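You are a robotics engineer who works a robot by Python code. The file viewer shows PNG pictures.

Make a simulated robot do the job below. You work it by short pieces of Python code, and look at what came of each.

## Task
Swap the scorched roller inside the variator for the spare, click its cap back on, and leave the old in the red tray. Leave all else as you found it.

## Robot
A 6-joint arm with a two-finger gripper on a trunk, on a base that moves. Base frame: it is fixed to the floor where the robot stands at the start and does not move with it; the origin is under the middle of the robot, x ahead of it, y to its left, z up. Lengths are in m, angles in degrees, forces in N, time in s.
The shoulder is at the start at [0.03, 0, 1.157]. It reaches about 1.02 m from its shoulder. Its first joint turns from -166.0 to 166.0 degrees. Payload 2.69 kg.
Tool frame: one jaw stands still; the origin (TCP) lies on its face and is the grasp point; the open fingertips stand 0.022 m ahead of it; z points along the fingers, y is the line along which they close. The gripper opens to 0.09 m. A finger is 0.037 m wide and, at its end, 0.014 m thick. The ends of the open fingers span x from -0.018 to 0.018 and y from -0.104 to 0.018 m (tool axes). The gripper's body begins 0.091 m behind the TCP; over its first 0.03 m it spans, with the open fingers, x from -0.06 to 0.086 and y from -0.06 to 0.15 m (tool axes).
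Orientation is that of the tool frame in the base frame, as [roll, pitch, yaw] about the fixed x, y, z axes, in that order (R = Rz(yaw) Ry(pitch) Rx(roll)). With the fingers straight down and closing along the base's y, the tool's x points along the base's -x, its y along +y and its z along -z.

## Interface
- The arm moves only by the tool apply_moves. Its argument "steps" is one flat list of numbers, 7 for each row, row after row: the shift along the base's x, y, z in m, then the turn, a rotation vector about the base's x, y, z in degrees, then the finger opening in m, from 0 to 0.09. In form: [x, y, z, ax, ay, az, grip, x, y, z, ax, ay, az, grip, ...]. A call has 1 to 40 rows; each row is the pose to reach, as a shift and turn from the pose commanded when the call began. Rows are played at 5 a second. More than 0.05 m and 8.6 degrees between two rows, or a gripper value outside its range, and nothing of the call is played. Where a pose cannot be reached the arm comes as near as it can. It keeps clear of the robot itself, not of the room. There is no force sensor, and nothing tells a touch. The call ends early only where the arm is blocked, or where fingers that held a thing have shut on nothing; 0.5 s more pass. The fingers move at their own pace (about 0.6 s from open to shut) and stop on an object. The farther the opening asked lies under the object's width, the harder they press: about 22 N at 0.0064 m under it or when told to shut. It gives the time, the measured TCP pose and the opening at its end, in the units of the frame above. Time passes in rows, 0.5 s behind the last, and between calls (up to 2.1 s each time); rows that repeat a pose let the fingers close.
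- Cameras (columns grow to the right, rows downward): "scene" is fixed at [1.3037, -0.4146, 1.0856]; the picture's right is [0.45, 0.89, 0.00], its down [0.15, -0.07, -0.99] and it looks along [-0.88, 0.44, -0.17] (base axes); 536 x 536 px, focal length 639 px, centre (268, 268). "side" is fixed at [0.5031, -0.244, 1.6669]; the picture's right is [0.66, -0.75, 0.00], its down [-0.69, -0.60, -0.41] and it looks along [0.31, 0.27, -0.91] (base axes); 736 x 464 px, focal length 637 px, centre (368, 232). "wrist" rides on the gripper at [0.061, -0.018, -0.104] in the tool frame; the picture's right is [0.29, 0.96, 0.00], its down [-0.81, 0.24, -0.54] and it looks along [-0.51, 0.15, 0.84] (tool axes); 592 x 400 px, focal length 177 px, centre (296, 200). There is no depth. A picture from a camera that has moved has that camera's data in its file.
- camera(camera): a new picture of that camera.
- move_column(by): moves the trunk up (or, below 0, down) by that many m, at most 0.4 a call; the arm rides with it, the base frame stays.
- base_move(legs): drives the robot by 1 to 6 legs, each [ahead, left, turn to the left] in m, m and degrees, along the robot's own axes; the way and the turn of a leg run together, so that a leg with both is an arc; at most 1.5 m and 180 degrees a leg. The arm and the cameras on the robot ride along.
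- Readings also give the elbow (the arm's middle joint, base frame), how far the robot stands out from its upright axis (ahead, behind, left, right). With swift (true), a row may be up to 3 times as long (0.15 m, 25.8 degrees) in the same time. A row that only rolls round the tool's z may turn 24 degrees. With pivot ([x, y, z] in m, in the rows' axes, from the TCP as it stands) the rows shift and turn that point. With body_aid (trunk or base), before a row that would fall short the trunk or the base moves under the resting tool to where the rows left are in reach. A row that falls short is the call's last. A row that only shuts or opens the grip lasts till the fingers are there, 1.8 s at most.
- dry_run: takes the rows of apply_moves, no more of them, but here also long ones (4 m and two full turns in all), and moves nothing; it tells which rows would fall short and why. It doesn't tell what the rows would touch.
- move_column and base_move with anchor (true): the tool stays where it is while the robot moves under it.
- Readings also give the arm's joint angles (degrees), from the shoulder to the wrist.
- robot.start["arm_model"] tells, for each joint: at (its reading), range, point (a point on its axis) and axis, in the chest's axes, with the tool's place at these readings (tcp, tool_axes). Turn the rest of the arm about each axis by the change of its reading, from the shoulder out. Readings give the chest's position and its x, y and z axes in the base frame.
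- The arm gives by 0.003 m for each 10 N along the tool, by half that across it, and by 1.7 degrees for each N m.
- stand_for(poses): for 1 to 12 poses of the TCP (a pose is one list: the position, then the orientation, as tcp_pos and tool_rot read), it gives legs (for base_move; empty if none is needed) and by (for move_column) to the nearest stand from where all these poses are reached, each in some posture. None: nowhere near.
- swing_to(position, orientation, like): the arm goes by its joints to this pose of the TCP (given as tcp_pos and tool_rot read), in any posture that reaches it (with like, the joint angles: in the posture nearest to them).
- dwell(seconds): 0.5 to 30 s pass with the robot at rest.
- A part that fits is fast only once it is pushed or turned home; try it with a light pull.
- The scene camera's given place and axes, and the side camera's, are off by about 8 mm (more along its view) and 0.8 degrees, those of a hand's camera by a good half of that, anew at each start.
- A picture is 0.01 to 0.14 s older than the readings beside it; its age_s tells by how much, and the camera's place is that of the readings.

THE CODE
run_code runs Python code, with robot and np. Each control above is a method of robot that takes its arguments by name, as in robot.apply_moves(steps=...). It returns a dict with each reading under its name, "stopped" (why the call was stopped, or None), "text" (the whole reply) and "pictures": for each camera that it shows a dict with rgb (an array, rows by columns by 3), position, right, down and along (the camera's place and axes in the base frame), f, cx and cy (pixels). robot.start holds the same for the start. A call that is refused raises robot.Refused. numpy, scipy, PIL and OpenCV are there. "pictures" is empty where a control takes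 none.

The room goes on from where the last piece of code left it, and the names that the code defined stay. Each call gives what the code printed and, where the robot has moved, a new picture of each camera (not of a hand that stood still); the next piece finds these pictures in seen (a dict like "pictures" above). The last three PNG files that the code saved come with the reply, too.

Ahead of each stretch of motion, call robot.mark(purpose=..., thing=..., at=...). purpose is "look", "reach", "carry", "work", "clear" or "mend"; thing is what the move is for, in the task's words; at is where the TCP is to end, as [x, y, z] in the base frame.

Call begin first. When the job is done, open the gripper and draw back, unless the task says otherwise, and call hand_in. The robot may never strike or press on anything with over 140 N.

Request:
begin()

```text
The code runs in /workdir/runs/start0.
clock: 0.0
tcp_pos: [0.4989, -0.3078, 0.9139]
tool_rot: [180.0, -0.1, 179.9]
width: 0.09
joint angles: [33.4, 42.3, 0.0, 100.9, 0.0, 36.7, -33.4]
elbow: [0.2816, -0.1651, 1.4327]
trunk travel left (down, up): [-0.226, 0.314]
robot x, y, heading: [0.0017, -0.0013, -0.2]
stands out: [0.584, 0.27, 0.27, 0.416]
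chest position: [0.0037, -0.0012, 1.1554]
chest axes: [[1.0, 0.0, -0.003], [0.0, 1.0, 0.0017], [0.003, -0.0017, 1.0]]
at 0 s; pictures: scene, wrist, side
```

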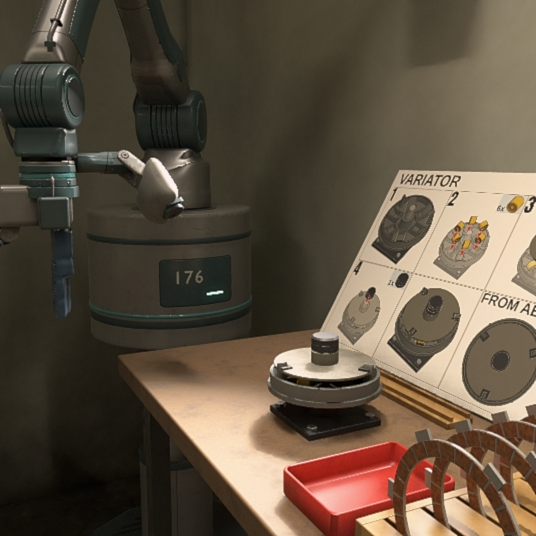

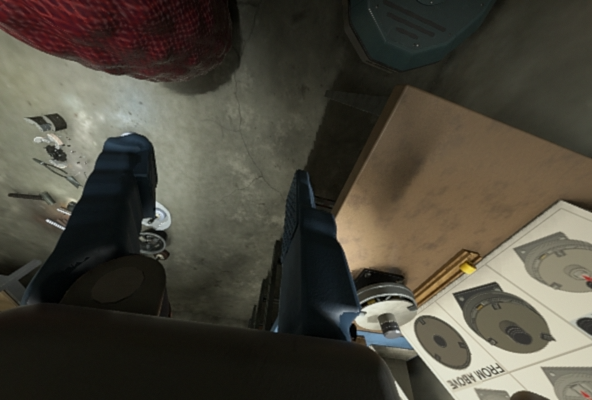

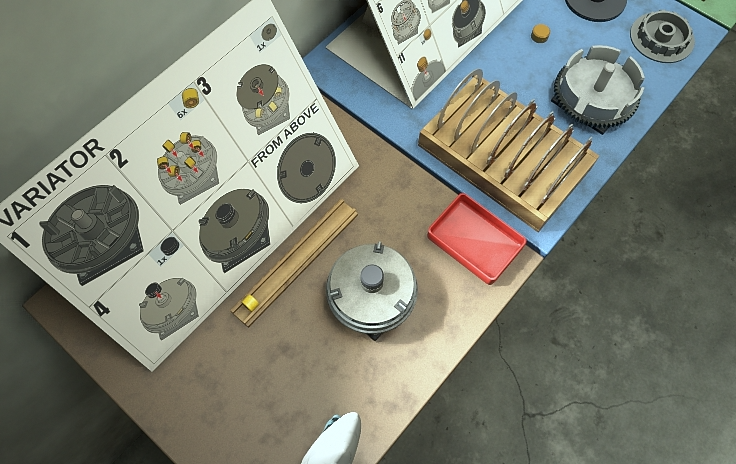

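```python
from PIL import Image
import json
print({k:v for k,v in robot.start.items() if k not in('pictures',)})
P=robot.start['pictures']
for k,p in P.items():
    print(k,{a:b for a,b in p.items() if a!='rgb'},p['rgb'].shape)
def crop(p,box,s,name):
    im=Image.fromarray(p['rgb'] if isinstance(p,dict) else p).crop(box)
    im=im.resize((int(im.width*s),int(im.height*s)),Image.LANCZOS); im.save(name)
crop(P['side'],(0,0,370,380),3,'a.png')
crop(P['side'],(210,180,540,370),4,'b.png')
crop(P['scene'],(250,150,536,536),3,'c.png')
```

```text
{'stopped': None, 'text': 'clock: 0.0\ntcp_pos: [0.4989, -0.3078, 0.9139]\ntool_rot: [180.0, -0.1, 179.9]\nwidth: 0.09\njoint angles: [33.4, 42.3, 0.0, 100.9, 0.0, 36.7, -33.4]\nelbow: [0.2816, -0.1651, 1.4327]\ntrunk travel left (down, up): [-0.226, 0.314]\nrobot x, y, heading: [0.0017, -0.0013, -0.2]\nstands out: [0.584, 0.27, 0.27, 0.416]\nchest position: [0.0037, -0.0012, 1.1554]\nchest axes: [[1.0, 0.0, -0.003], [0.0, 1.0, 0.0017], [0.003, -0.0017, 1.0]]', 'clock': 0.0, 'tcp_pos': [0.4989, -0.3078, 0.9139], 'tool_rot': [180.0, -0.1, 179.9], 'width': 0.09, 'joint angles': [33.4, 42.3, 0.0, 100.9, 0.0, 36.7, -33.4], 'elbow': [0.2816, -0.1651, 1.4327], 'trunk travel left (down, up)': [-0.226, 0.314], 'robot x, y, heading': [0.0017, -0.0013, -0.2], 'stands out': [0.584, 0.27, 0.27, 0.416], 'chest position': [0.0037, -0.0012, 1.1554], 'chest axes': [[1.0, 0.0, -0.003], [0.0, 1.0, 0.0017], [0.003, -0.0017, 1.0]], 'arm_model': {'at': [33.37, 42.26, 0.0, 100.9, 0.04, 36.72, -33.41], 'range': [[-164.0, 164.0], [-84.0, 118.0], [0.0, 0.0], [2.0, 147.0], [-164.0, 164.0], [-115.0, 115.0], [-172.0, 172.0]], 'point': [[0.0271, 0.0017, -0.1724], [0.0266, 0.002, 0.0008], [0.0946, -0.0429, 0.0911], [0.278, -0.1637, 0.2754], [0.3646, -0.2207, 0.2036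], [0.4927, -0.305, 0.0003], [0.4931, -0.3052, -0.0697]], 'axis': [[0.003, -0.0017, -1.0], [0.55, 0.8352, 0.0002], [0.0, 0.0, 0.0], [0.55, 0.8352, 0.0002], [0.5031, -0.3311, -0.7983], [0.5505, 0.8348, 0.0006], [0.005, -0.0025, -1.0]], 'slides': [False, False, False, False, False, False, False], 'tcp': [0.4939, -0.3056, -0.2377], 'tool_axes': [[-1.0, -0.0001, -0.005], [-0.0001, 1.0, -0.0025], [0.005, -0.0025, -1.0]]}}
scene {'position': array([ 1.3037, -0.4146,  1.0856]), 'right': array([0.449 , 0.8935, 0.    ]), 'down': array([ 0.1487, -0.0747, -0.9861]), 'along': array([-0.8811,  0.4428, -0.1664]), 'f': 639.0, 'cx': 268.0, 'cy': 268.0, 'age_s': 0.023} (536, 536, 3)
wrist {'position': array([ 0.4387, -0.3261,  1.0182]), 'right': array([-0.2875,  0.9578,  0.0016]), 'down': array([0.8088, 0.2418, 0.5361]), 'along': array([ 0.513 ,  0.1555, -0.8441]), 'f': 177.4, 'cx': 296.0, 'cy': 200.0, 'age_s': 0.017} (400, 592, 3)
side {'position': array([ 0.5031, -0.244 ,  1.6669]), 'right': array([ 0.6564, -0.7544,  0.    ]), 'down': array([-0.687 , -0.5978, -0.413 ]), 'along': array([ 0.3116,  0.2711, -0.9107]), 'f': 637.4, 'cx': 368.0, 'cy': 232.0, 'age_s': 0.041} (464, 736, 3)
at 0 s; pictures: a.png, b.png, c.png
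```

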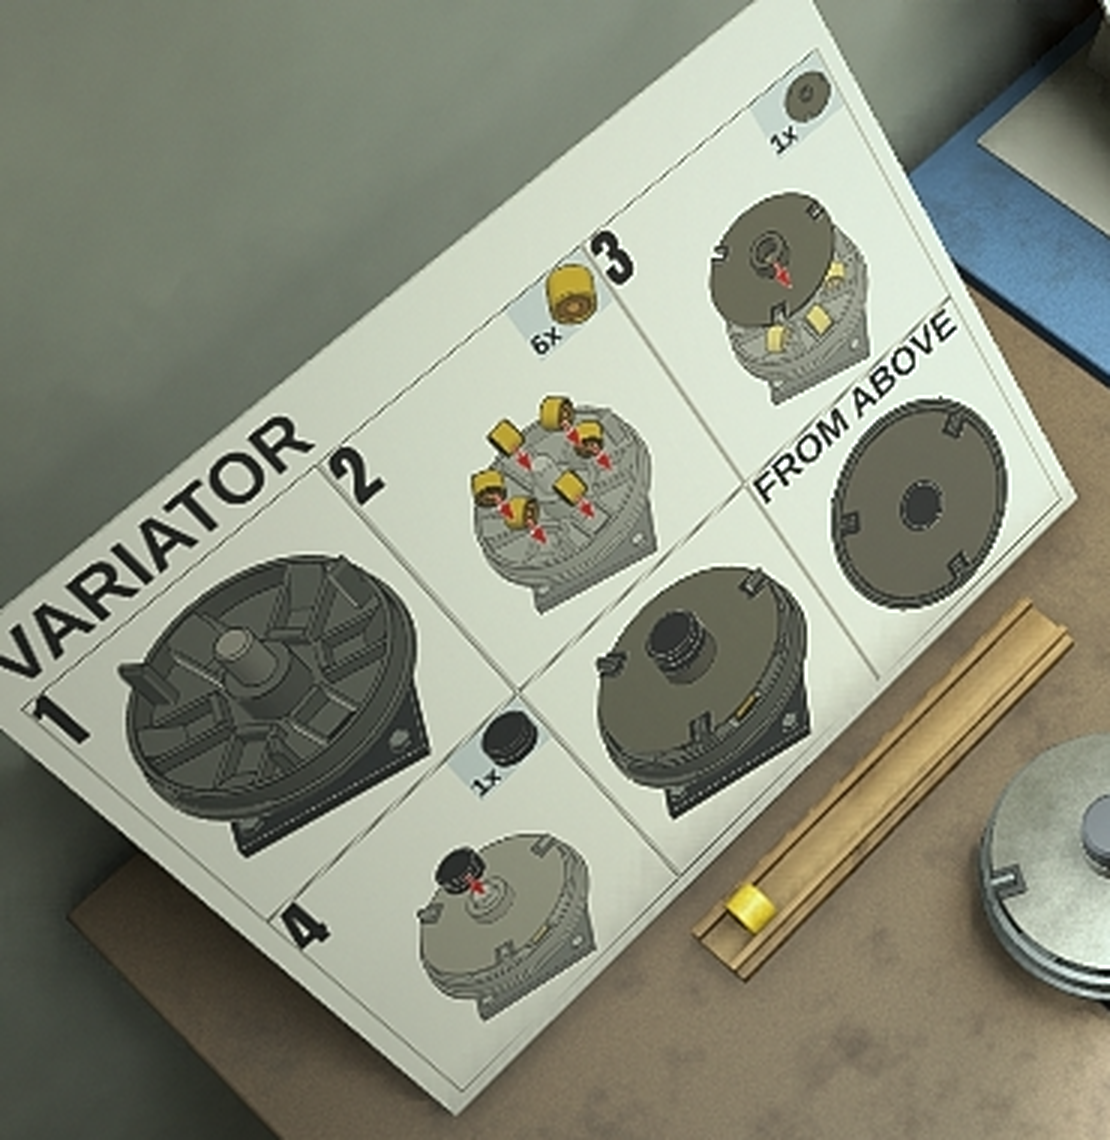

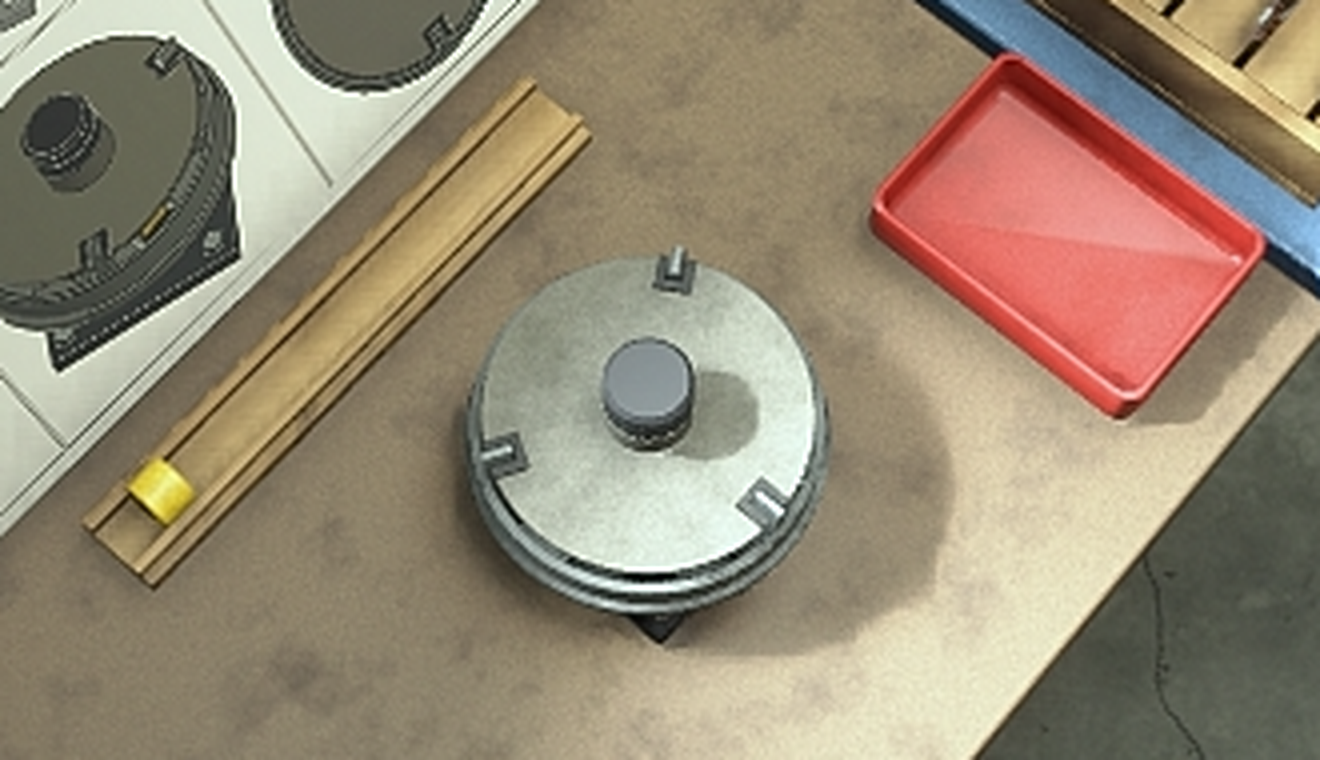

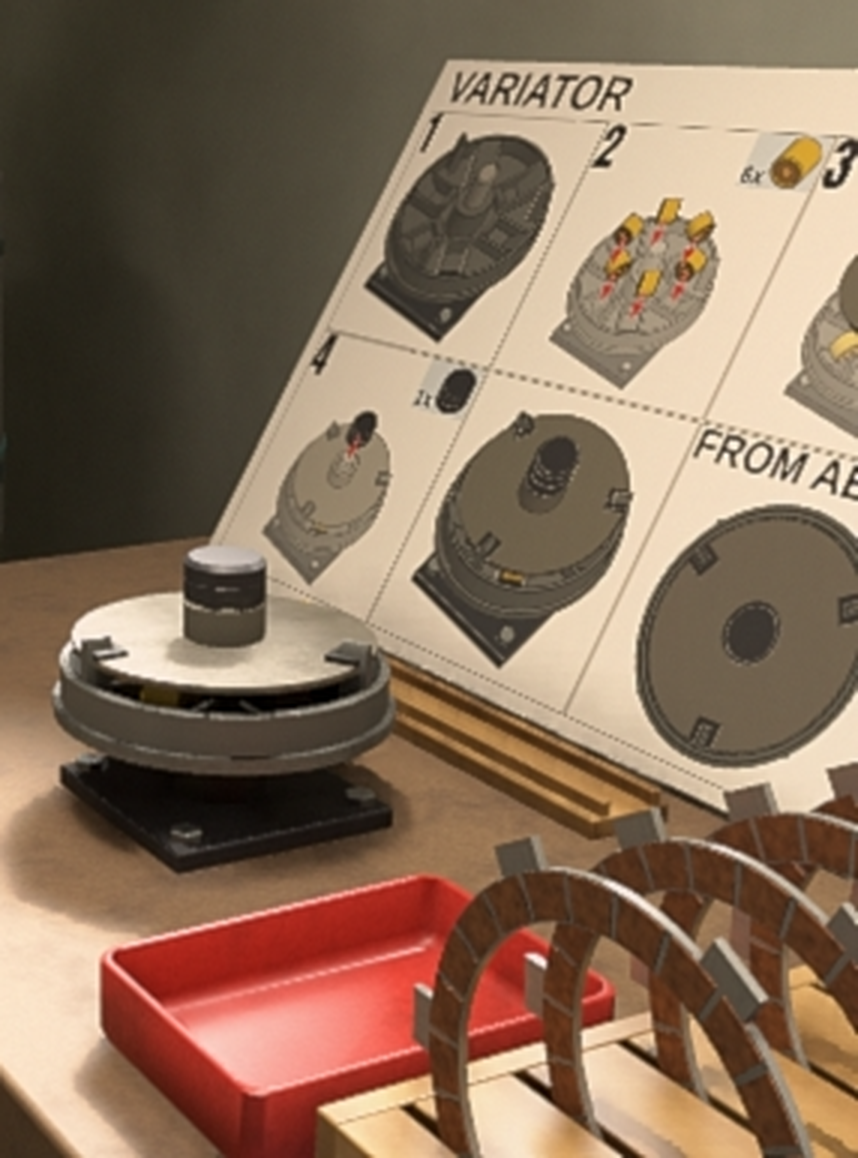

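```python
crop(P['scene'],(260,320,400,450),8,'a.png')
crop(P['side'],(315,230,430,350),9,'b.png')
crop(P['wrist'],(330,230,500,380),6,'c.png')
```

```text
at 0 s; pictures: a.png, b.png, c.png
```

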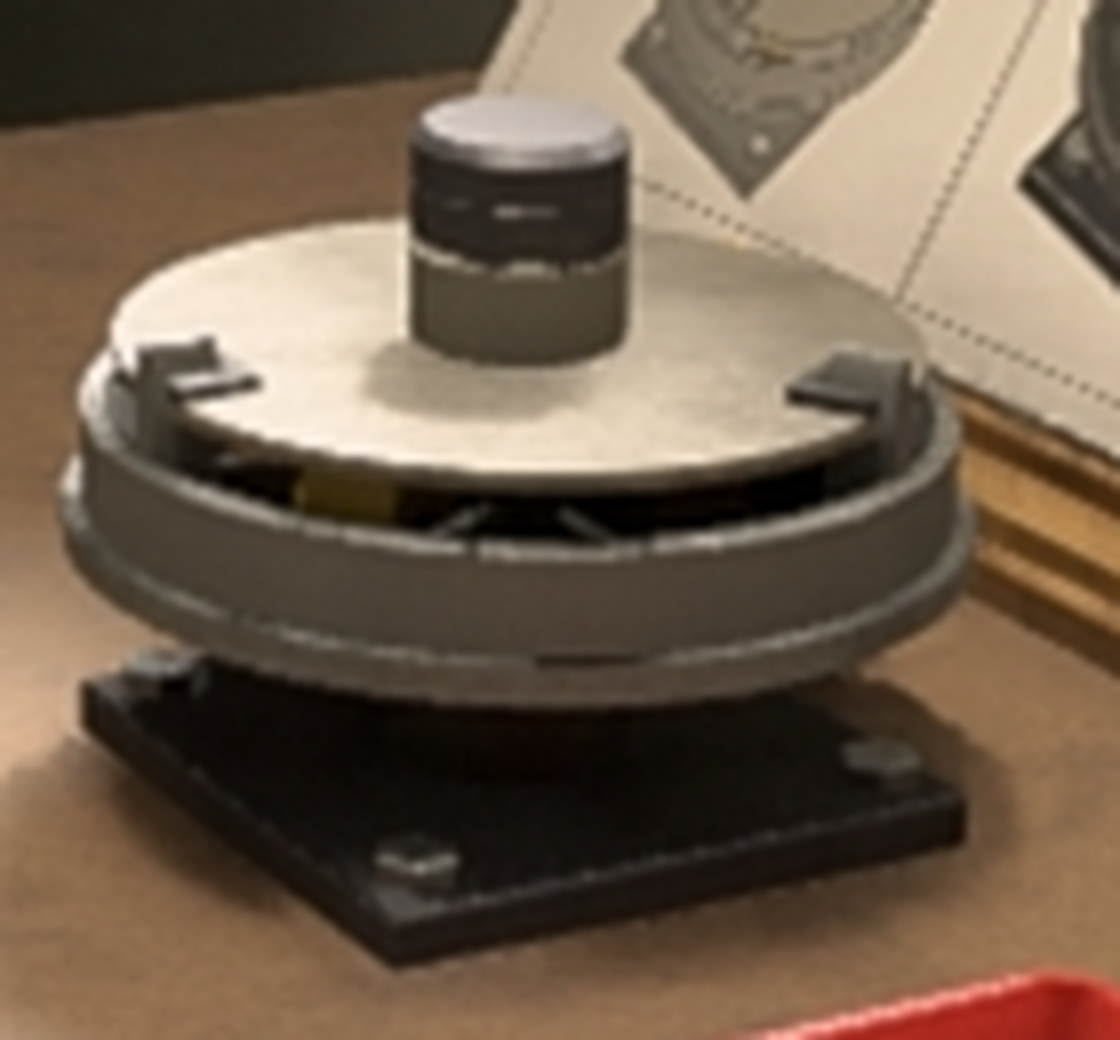

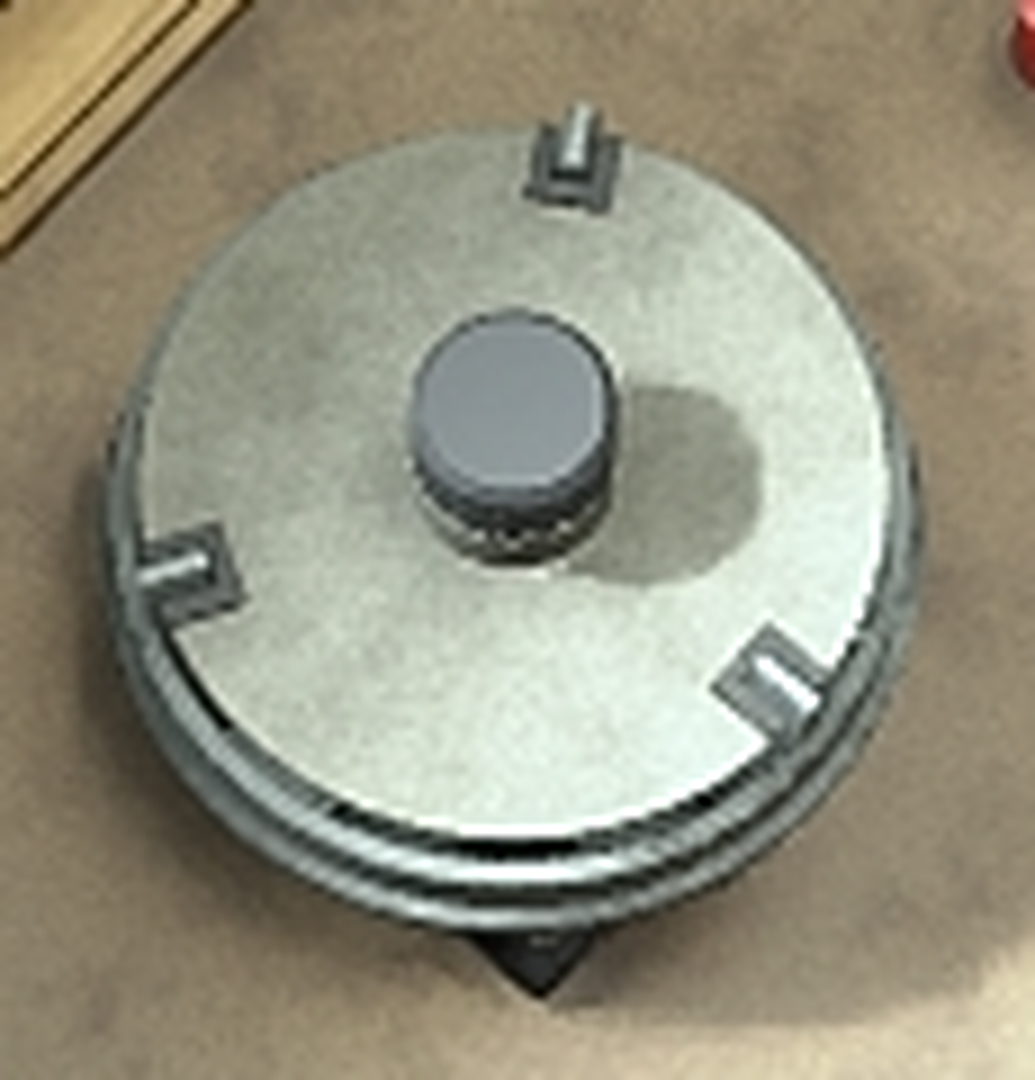

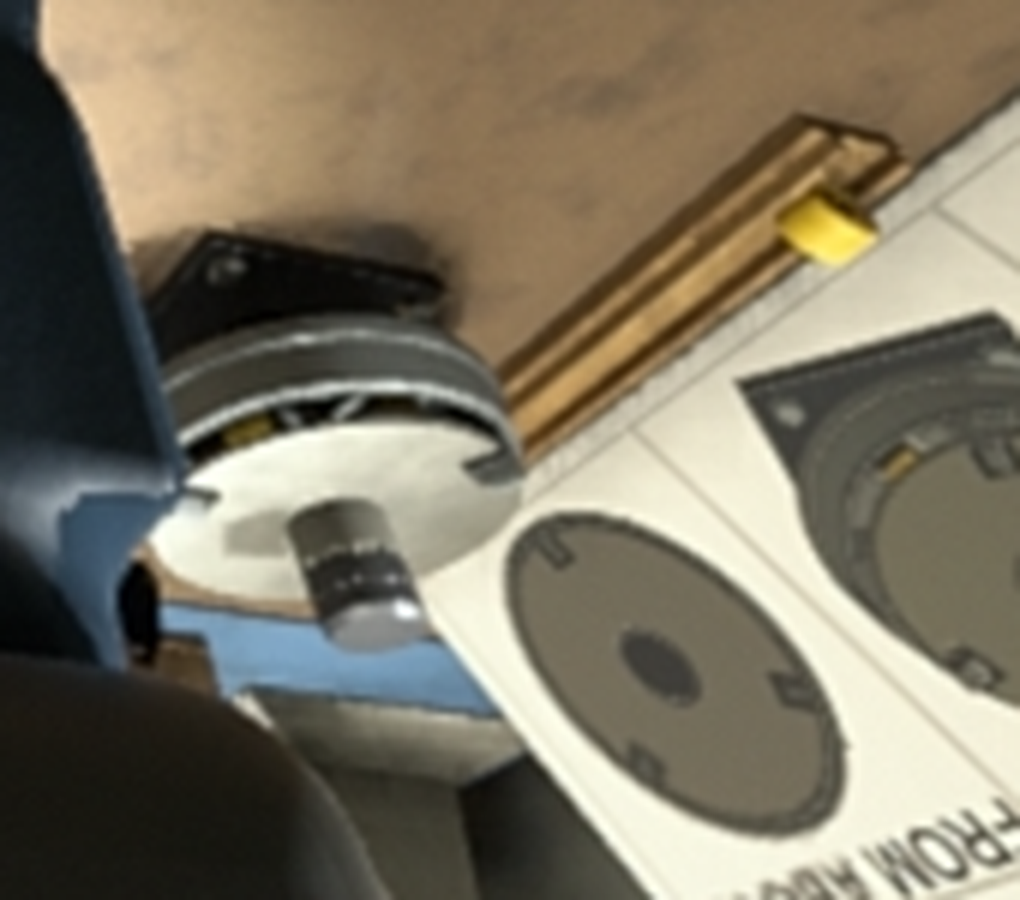

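```python
from scipy.spatial.transform import Rotation as Rot
def ray(p,u,v):
    d=np.array(p['along'])+np.array(p['right'])*(u-p['cx'])/p['f']+np.array(p['down'])*(v-p['cy'])/p['f']
    return np.array(p['position']),d/np.linalg.norm(d)
def proj(p,X):
    d=np.array(X,float)-np.array(p['position'])
    z=d@np.array(p['along'])
    return np.stack([p['cx']+p['f']*(d@np.array(p['right']))/z,p['cy']+p['f']*(d@np.array(p['down']))/z],-1)
def tri(obs):
    A=np.zeros((3,3));b=np.zeros(3)
    for p,(u,v) in obs:
        o,d=ray(p,u,v);M=np.eye(3)-np.outer(d,d);A+=M;b+=M@o
    X=np.linalg.solve(A,b)
    return X,[np.round(proj(p,X)-np.array(uv),1) for p,uv in obs]
def onz(p,u,v,z):
    o,d=ray(p,u,v);return o+d*(z-o[2])/d[2]
np.set_printoptions(precision=4,suppress=True)
S,D,W=P['scene'],P['side'],P['wrist']
print('cap',tri([(S,(325,335.75)),(D,(372.1,274.7)),(W,(392.5,334.2))]))
print('cap',tri([(S,(325,335.75)),(D,(372.1,274.7))]))
print('corner',tri([(S,(118.5,356)),(W,(406,86))]))
print('spare',tri([(D,(250.3,302.8)),(W,(468,268))]))
print('tray near corner',tri([(S,(284,468)),(D,(491,280))]))
print('tray corner',tri([(S,(392,442)),(D,(428,231))]))
crop(P['scene'],(100,330,536,536),3,'a.png')
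crop(P['wrist'],(300,60,592,400),3.5,'c.png')
crop(P['scene'],(0,130,220,350),4,'b.png')
```

```text
cap (array([ 0.7292, -0.0597,  0.8912]), [array([-2.7,  5.5]), array([ 3.1, -0.4]), array([5.7, 3.7])])
cap (array([ 0.7258, -0.0563,  0.8955]), [array([-1.6,  0.5]), array([-0.5, -1.4])])
corner (array([ 0.405 , -0.2117,  0.802 ]), [array([-3.4,  2. ]), array([5.2, 2.1])])
spare (array([0.6108, 0.0611, 0.8104]), [array([ 4.3, -1.6]), array([ 3.8, -1.5])])
tray near corner (array([ 0.8495, -0.1714,  0.8235]), [array([-0.6,  0.1]), array([-0.2, -0.3])])
tray corner (array([ 0.8504, -0.0571,  0.8239]), [array([-0.8,  0.3]), array([-0.2, -0.5])])
at 0 s; pictures: a.png, c.png, b.png
```

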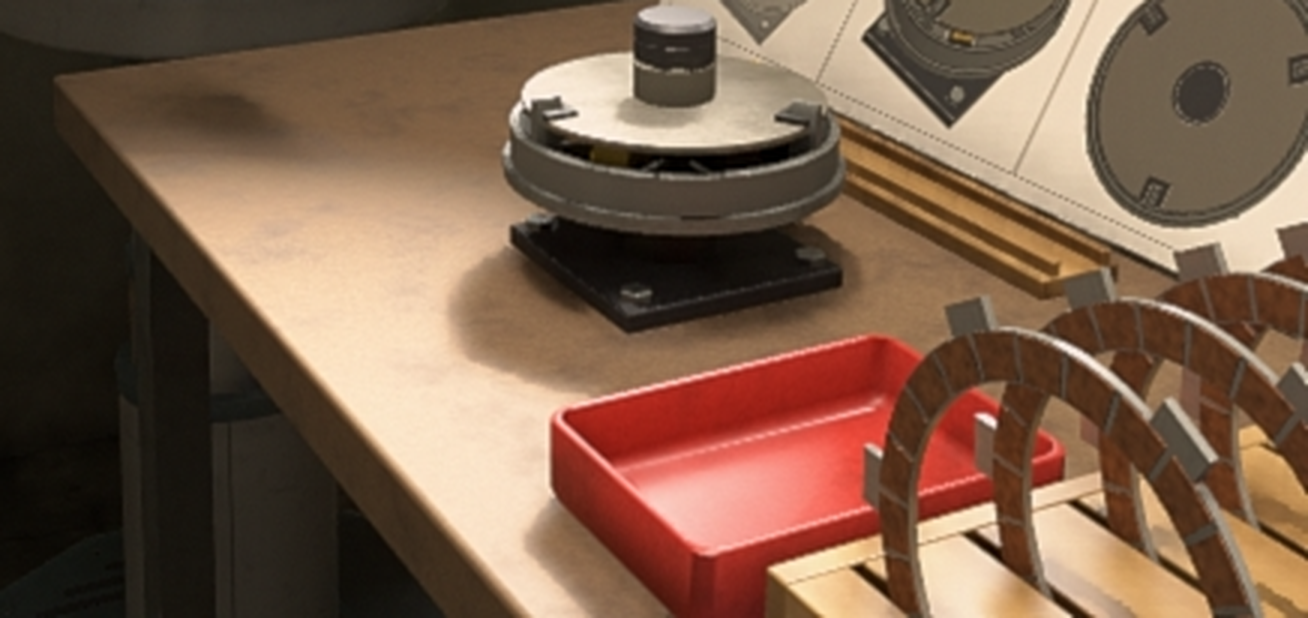

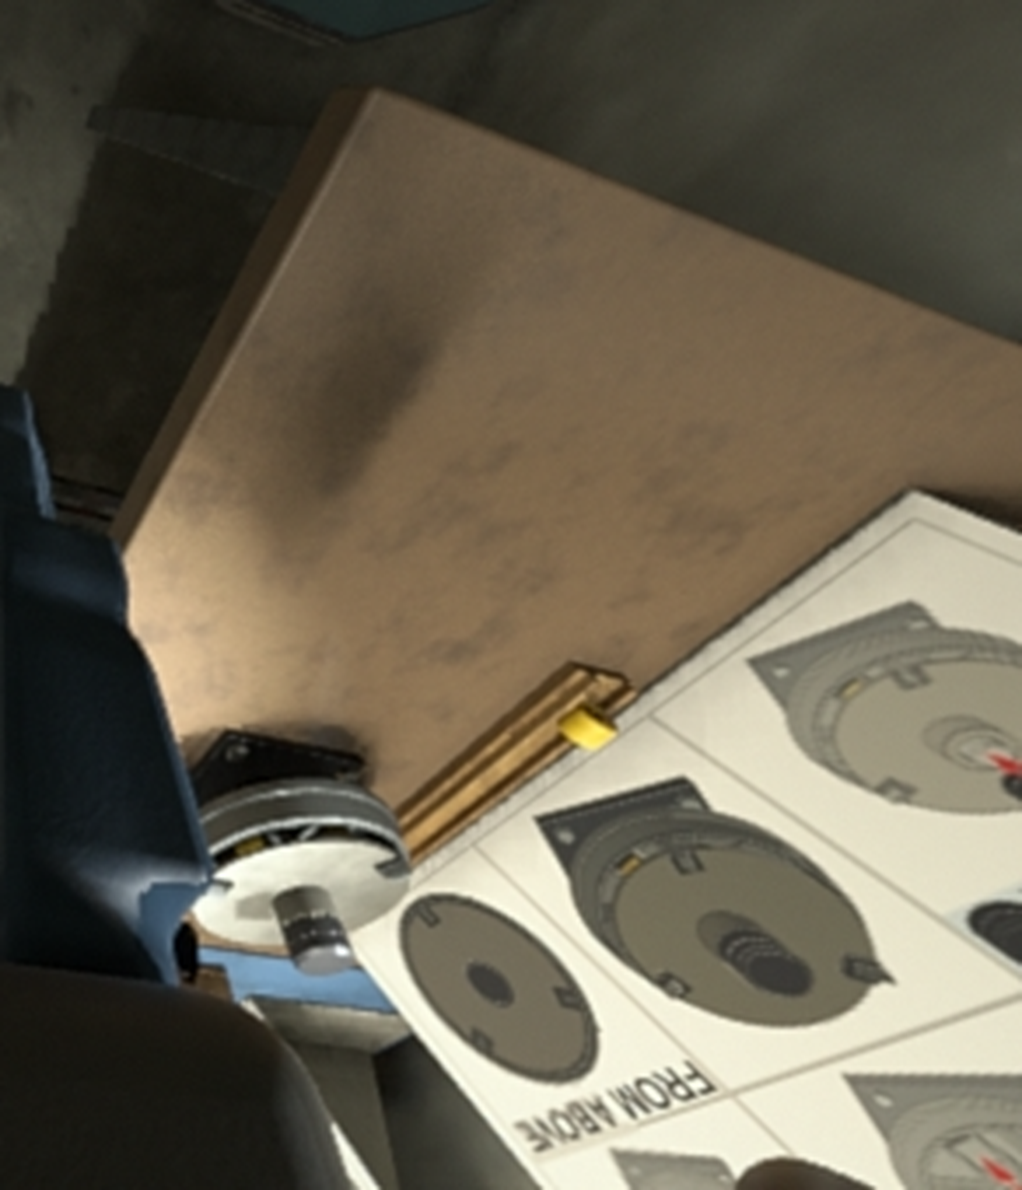

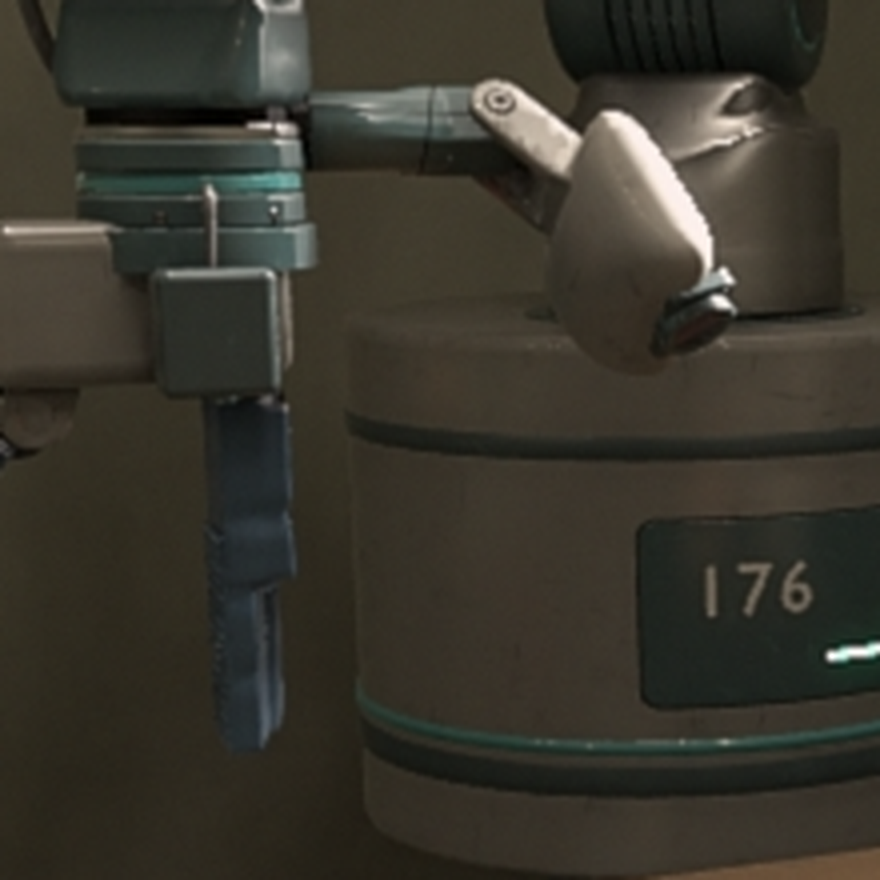

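```python
print('board top-left',tri([(S,(398.5,170)),(D,(-12,214))]))
print('V of variator',tri([(S,(403,184)),(D,(14,219))]))
print('grid cross',tri([(S,(250+487/3,150+370/3)),(D,(519/3,692/3))]))
print('grid cross2',tri([(S,(250+706/3,150+421/3)),(D,(743/3,486/3))]))
print('top line 1|2',tri([(S,(250+607/3,150+122/3)),(D,(317/3,465/3))]))
print('rail far corner',tri([(S,(100+1040/3,330+297/3)),(D,(210+592/4,180+133/4))]))
for n,uv in dict(boardBL=(152,371),boardBR=(359,165),rail1=(248,327),rail2=(231,311),rail3=(342,199.5),rail4=(358,213),tedge1=(383,463),tedge2=(543,256),tback=(23,305),tb2=(175,463)).items():
    print(n,onz(D,*uv,0.80))
print('spare',onz(D,250.3,302.8,0.815))
for uv in [(428,231),(462,194),(526,241),(491,280)]: print('tray',onz(D,*uv,0.824))
crop(P['side'],(225,280,280,335),16,'a.png')
crop(P['side'],(30,170,160,295),8,'b.png')
crop(P['side'],(140,50,300,210),7,'c.png')
```

```text
board top-left (array([0.4628, 0.2451, 1.0701]), [array([ 0.3, -0.2]), array([0.1, 0.4])])
V of variator (array([0.4774, 0.2408, 1.0469]), [array([-1.2,  0.7]), array([-0.5, -1.9])])
grid cross (array([0.5959, 0.1682, 0.9259]), [array([-1.6,  0.8]), array([-0.5, -1.9])])
grid cross2 (array([0.7311, 0.1701, 0.9252]), [array([-2.7,  1.4]), array([-0.5, -2.7])])
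top line 1|2 (array([0.5956, 0.2349, 1.0407]), [array([-1.9,  1.2]), array([-0.5, -2.7])])
rail far corner (array([0.8128, 0.0456, 0.8019]), [array([-0.3,  0.1]), array([-0.1, -0.2])])
boardBL [0.4506 0.0994 0.8   ]
boardBR [0.8775 0.1004 0.8   ]
rail1 [0.5795 0.0449 0.8   ]
rail2 [0.58   0.0797 0.8   ]
rail3 [0.8148 0.0799 0.8   ]
rail4 [0.8136 0.0462 0.8   ]
tedge1 [ 0.5669 -0.214   0.8   ]
tedge2 [ 0.9392 -0.2052  0.8   ]
tback [0.3924 0.3089 0.8   ]
tb2 [ 0.3918 -0.0127  0.8   ]
spare [0.6047 0.0624 0.815 ]
tray [ 0.8499 -0.0578  0.824 ]
tray [ 0.9306 -0.058   0.824 ]
tray [ 0.9304 -0.1744  0.824 ]
tray [ 0.849  -0.1719  0.824 ]
at 0 s; pictures: a.png, b.png, c.png
```

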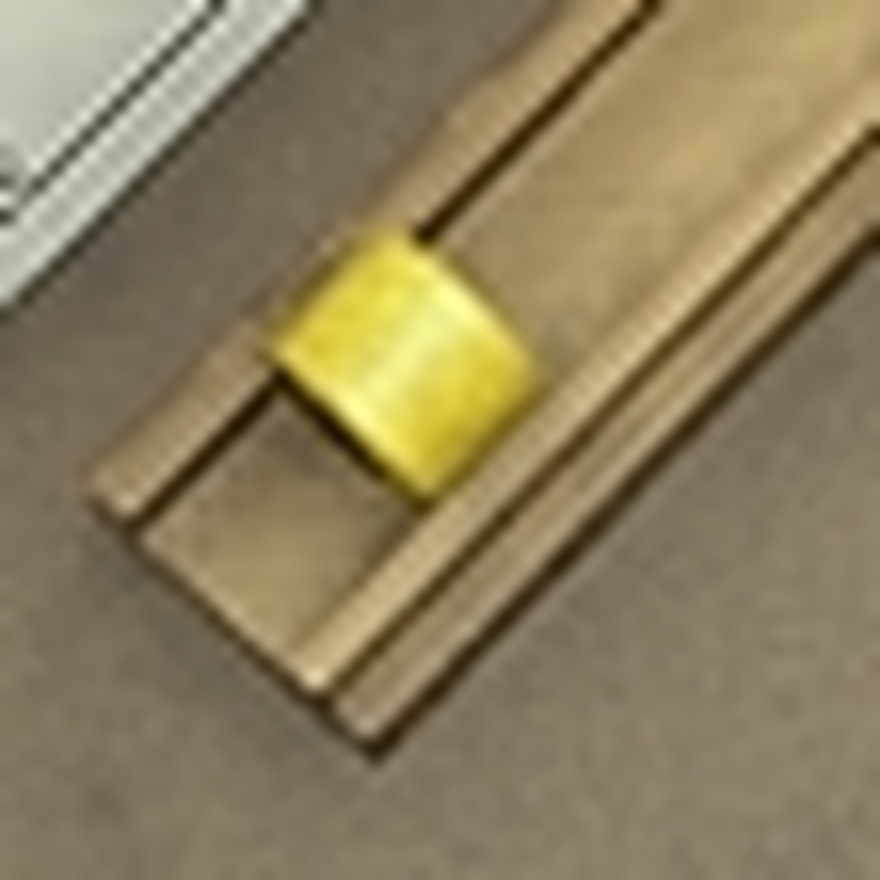

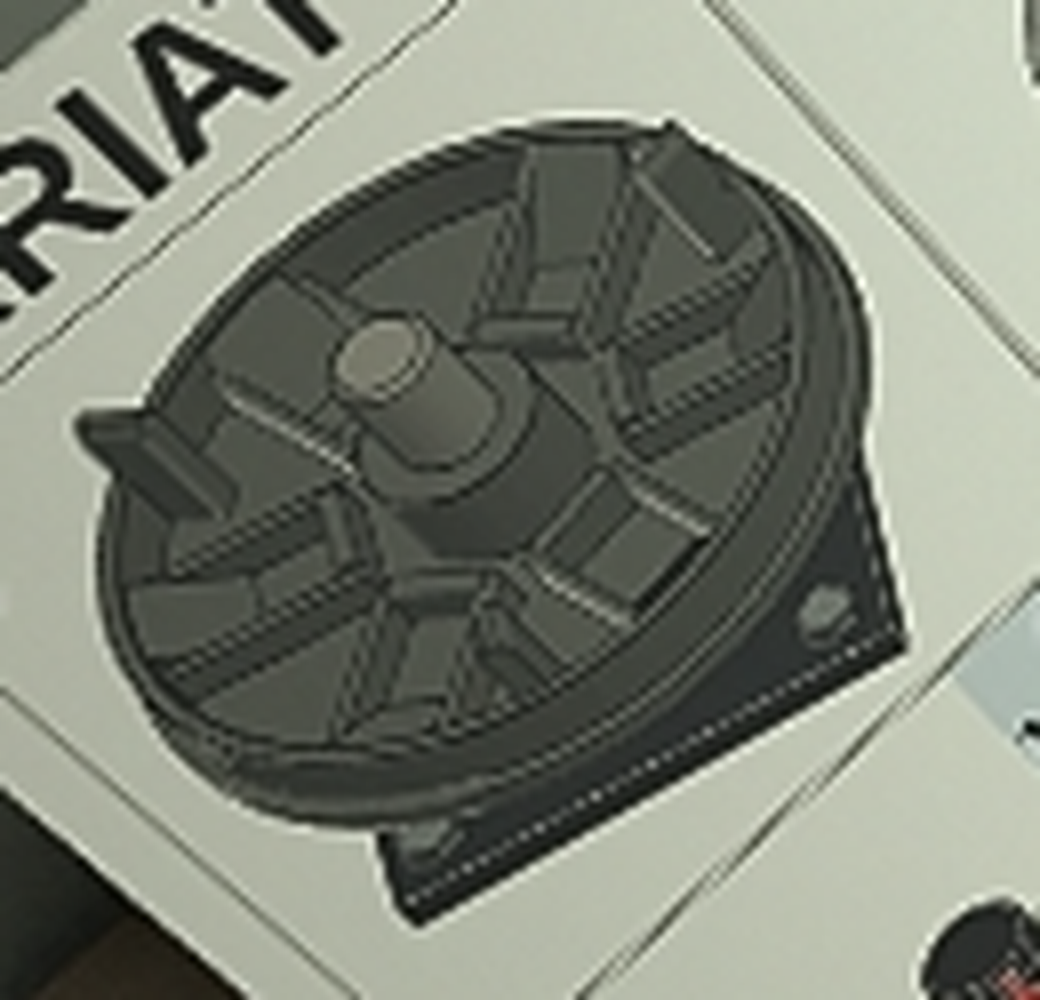

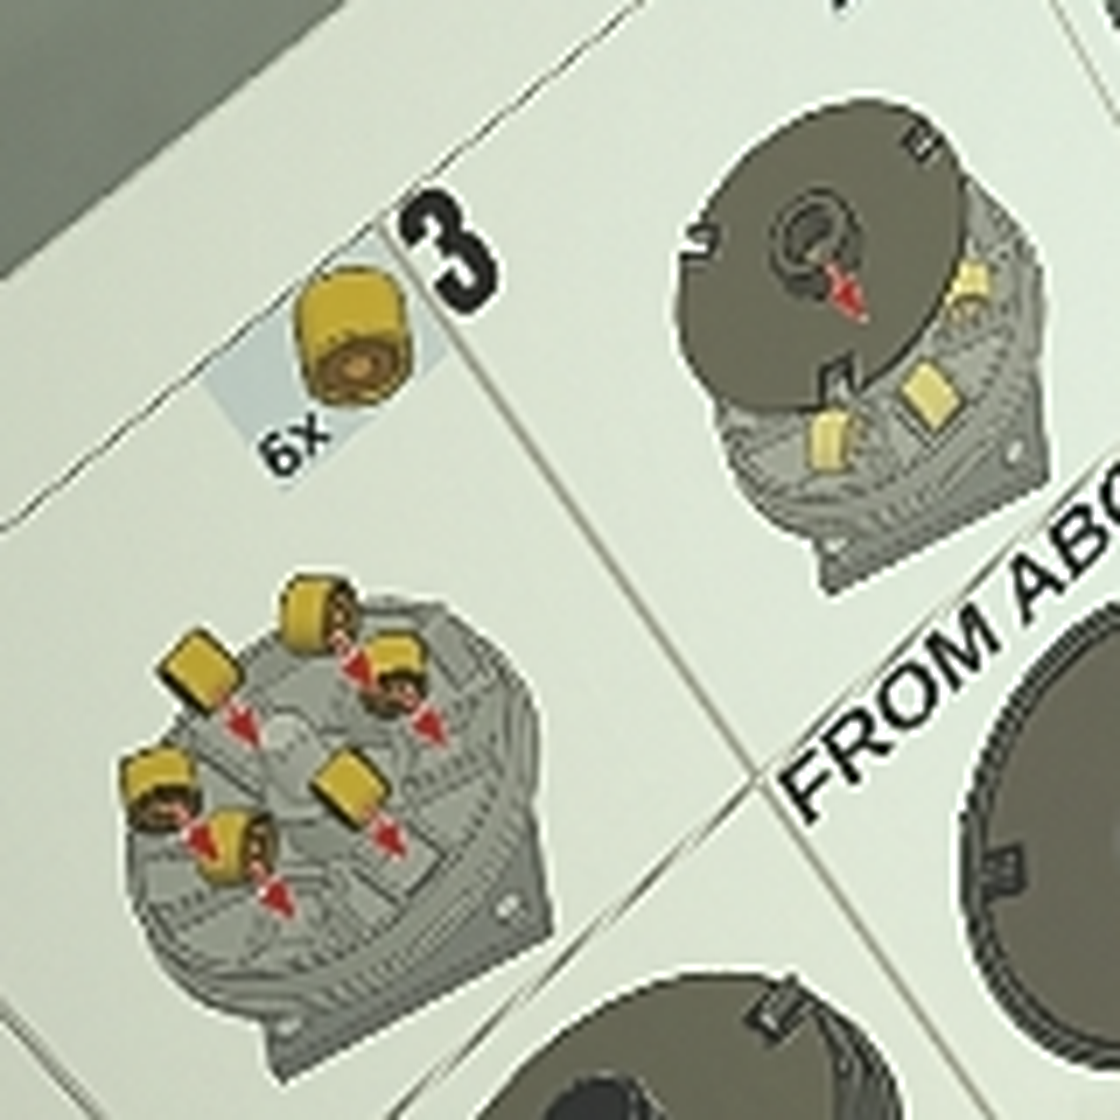

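```python
def R_of(rpy): return Rot.from_euler('xyz',rpy,degrees=True)
cmd={'p':np.array(robot.start['tcp_pos']),'R':R_of(robot.start['tool_rot']),'g':0.09}
LOG=[]
def show(r):
    print('stopped',r['stopped'],'| tcp',r['tcp_pos'],'rot',r['tool_rot'],'w',r['width'],'| cmd',np.round(cmd['p'],4),np.round(cmd['R'].as_euler('xyz',degrees=True),1),'| q',r['joint angles'],'t',r['clock'])
def rows_of(poses):
    st=[]
    for p,R,g in poses:
        st+=list(np.array(p)-cmd['p'])+list((R*cmd['R'].inv()).as_rotvec(degrees=True))+[g]
    return [float(x) for x in st]
def play(poses,**kw):
    r=robot.apply_moves(steps=rows_of(poses),**kw)
    cmd['p'],cmd['R'],cmd['g']=np.array(poses[-1][0],float),poses[-1][1],poses[-1][2]
    show(r)
    if r['stopped']: print(r['text'])
    global last; last=r
    return r
def line(p,R=None,g=None,n=5,frm=None,ease=True):
    p0,R0,g0=frm if frm is not None else (cmd['p'],cmd['R'],cmd['g'])
    R=R0 if R is None else R; g=g0 if g is None else g
    rv=(R*R0.inv()).as_rotvec(); out=[]
    for i in range(1,n+1):
        t=i/n; s=t*t*(3-2*t) if ease else t
        out.append((np.array(p0)+(np.array(p)-np.array(p0))*s,Rot.from_rotvec(rv*s)*R0,g0+(g-g0)*s))
    return out
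SN={'start':dict(P=P,tcp=np.array(robot.start['tcp_pos']),rot=robot.start['tool_rot'],w=0.09)}
def snap(name):
    d={}
    for c in('scene','side','wrist'):
        r=robot.camera(camera=c); d[c]=r['pictures'][c]
    rr=r if 'tcp_pos' in r else last
    SN[name]=dict(P=d,tcp=np.array(rr['tcp_pos']),rot=rr['tool_rot'],w=rr['width'],cmd=cmd['p'].copy())
    return d
R0=R_of([180,0,180])
path=line([0.724,-0.034,0.965],R0,0.052,n=13)
print(robot.dry_run(steps=rows_of(path))['text'])
robot.mark(purpose='reach',thing='variator cap',at=[0.726,-0.041,0.903])
r=play(path)
d=snap('h1')
crop(d['wrist'],(150,80,450,340),4,'a.png')
crop(d['scene'],(230,150,430,450),4,'b.png')
```

```text
every row is in reach
stopped None | tcp [0.724, -0.0348, 0.9658] rot [-179.9, -0.1, 179.9] w 0.0511 | cmd [ 0.724 -0.034  0.965] [180.   0. 180.] | q [2.9, 53.3, 0.0, 67.9, -0.1, 58.6, -2.7] t 3.9
at 4 s; pictures: scene, wrist, side, a.png, b.png
```

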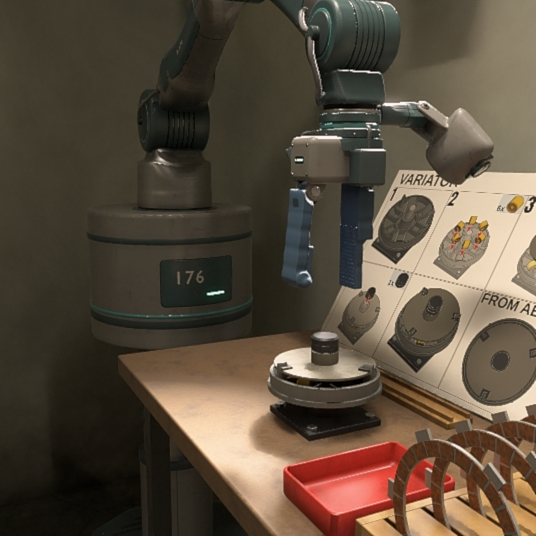

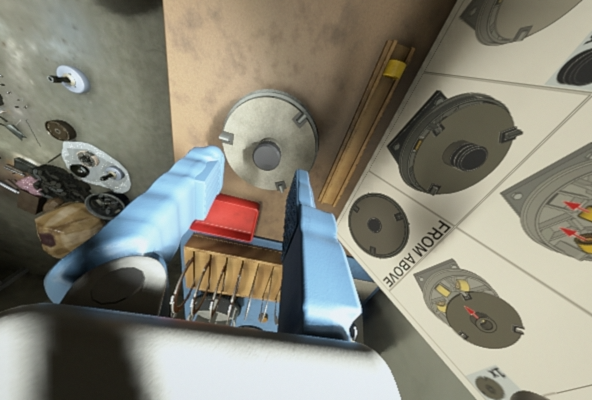

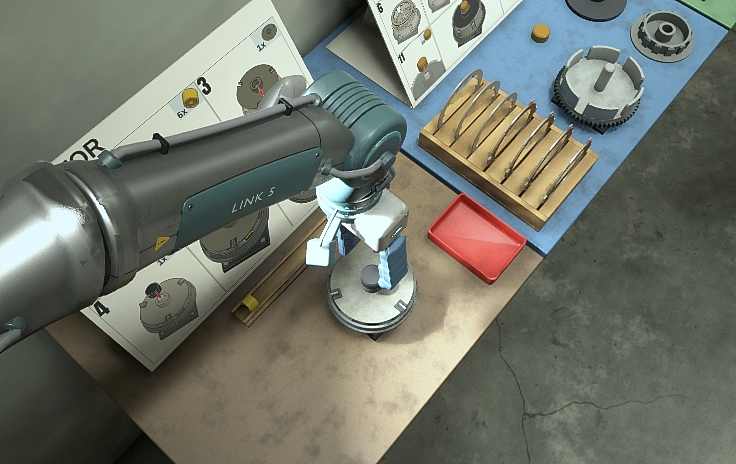

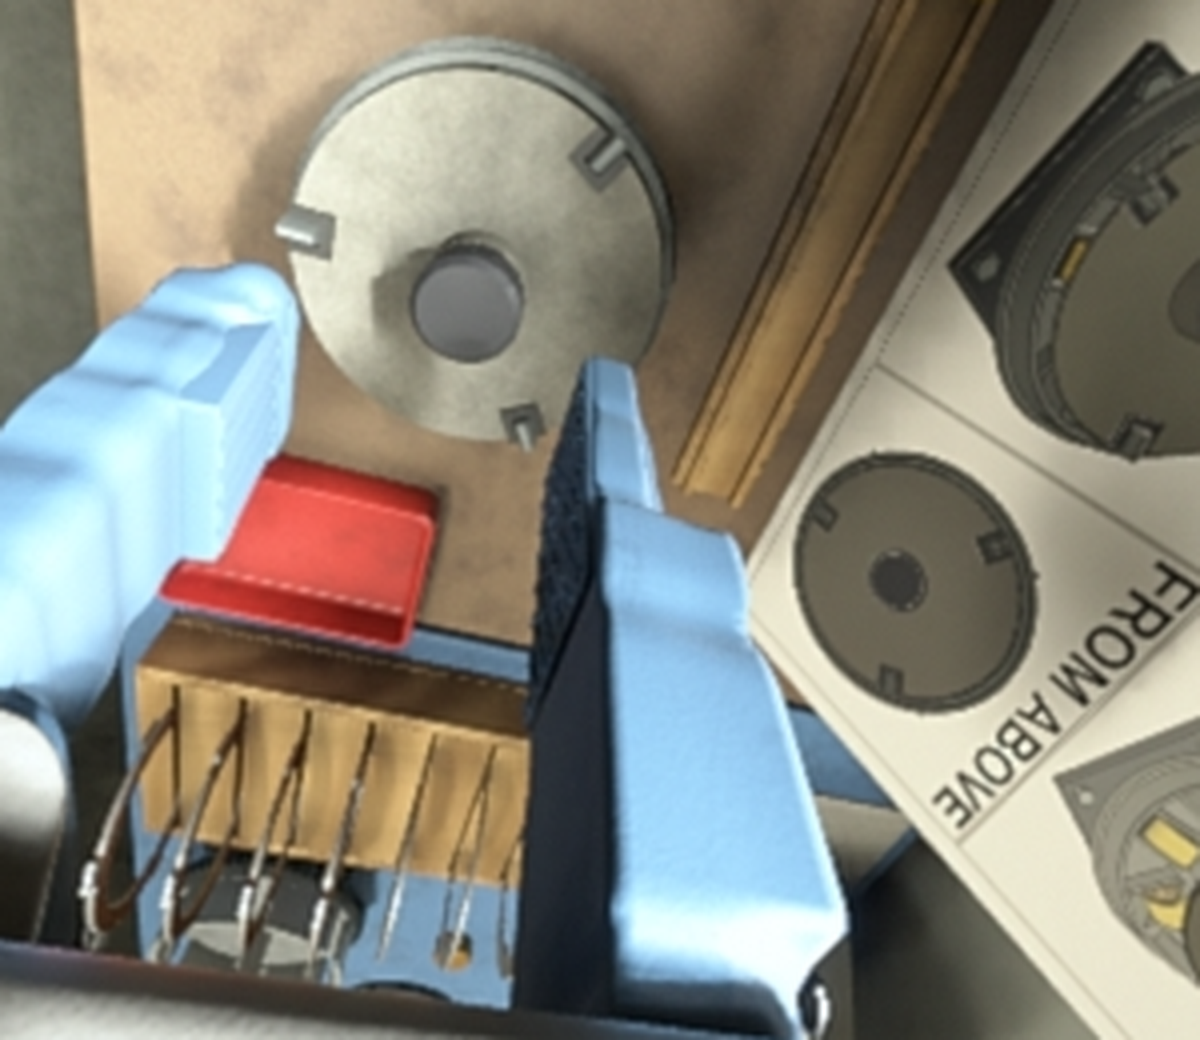

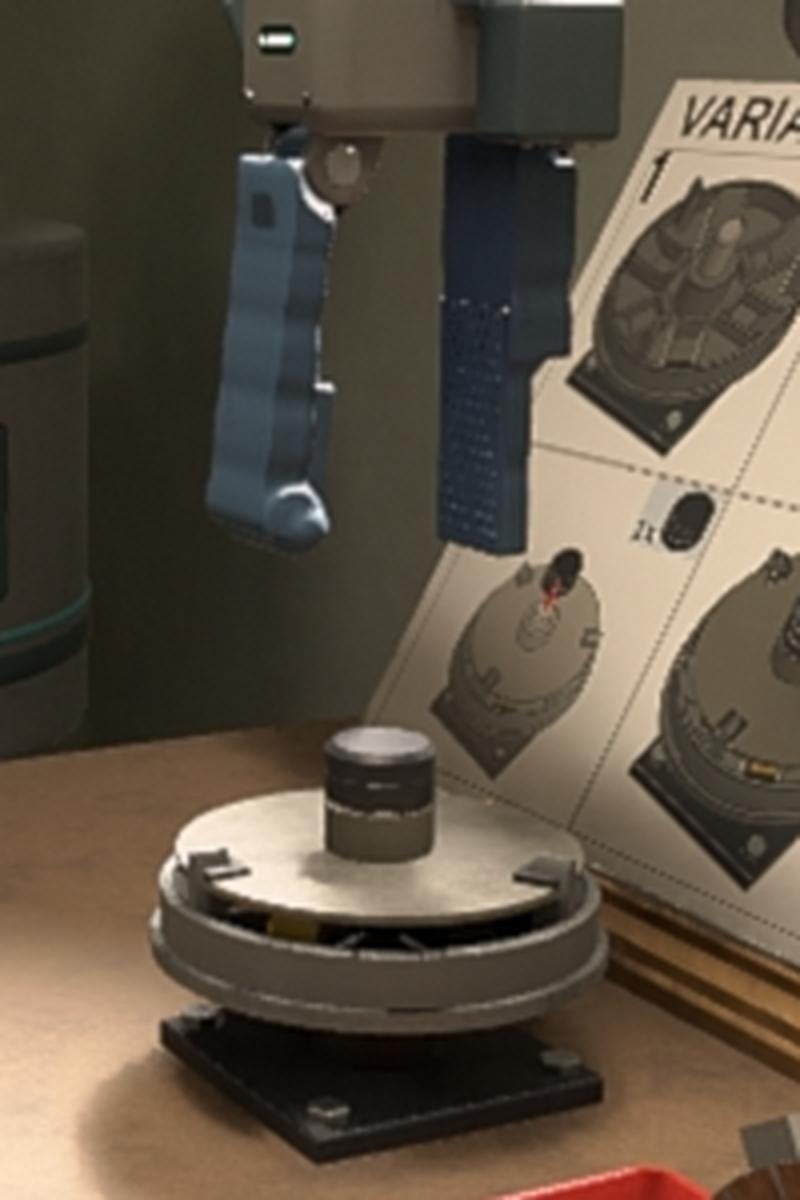

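```python
import cv2
from PIL import ImageDraw
print(robot.camera(camera='side').keys())
def view(p,box,s,name,pts=None,polys=None,gamma=1.0,grid=0):
    a=p['rgb']
    if gamma!=1: a=(255*(a/255.)**gamma).astype(np.uint8)
    im=Image.fromarray(a).crop(box); im=im.resize((int(im.width*s),int(im.height*s)),Image.BICUBIC)
    dr=ImageDraw.Draw(im)
    f=lambda uv:((uv[0]-box[0])*s,(uv[1]-box[1])*s)
    if grid:
        for u in range(-(-box[0]//grid)*grid,box[2],grid):
            x=f((u,0))[0]; dr.line([(x,0),(x,8)],fill=(255,255,0)); dr.text((x+2,8),str(u),fill=(255,255,0))
        for v in range(-(-box[1]//grid)*grid,box[3],grid):
            y=f((0,v))[1]; dr.line([(0,y),(8,y)],fill=(255,255,0)); dr.text((10,y-5),str(v),fill=(255,255,0))
    cols=[(255,0,0),(0,255,0),(0,255,255),(255,0,255),(255,160,0),(80,80,255)]
    for i,pl in enumerate(polys or []):
        dr.line([f(q) for q in proj(p,np.array(pl))],fill=cols[i%6],width=1)
    if pts is not None:
        for q in proj(p,np.array(pts)):
            x,y=f(q); dr.line([(x-5,y),(x+5,y)],fill=(255,0,0)); dr.line([(x,y-5),(x,y+5)],fill=(255,0,0))
    im.save(name); return im
def T(sn,X): return sn['tcp']+R_of(sn['rot']).apply(np.array(X,float))
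face=[[-0.018,0,-0.04],[-0.018,0,0.022],[0.018,0,0.022],[0.018,0,-0.04]]
tip=[[-0.018,0,0.022],[-0.018,0.014,0.022],[0.018,0.014,0.022],[0.018,0,0.022]]
sn=SN['h1']
pl=[T(sn,face),T(sn,tip),T(sn,np.array(face)+[0,-0.051,0])]
view(d['scene'],(270,170,390,300),8,'a.png',polys=pl,gamma=0.6,grid=10)
view(d['side'],(295,180,425,310),8,'b.png',polys=pl,gamma=0.8,grid=10)
view(d['wrist'],(160,120,380,300),5,'c.png',polys=pl,gamma=0.8,grid=10)
```

```text
dict_keys(['stopped', 'text', 'taken', 'pictures'])
at 4 s; pictures: a.png, b.png, c.png
```

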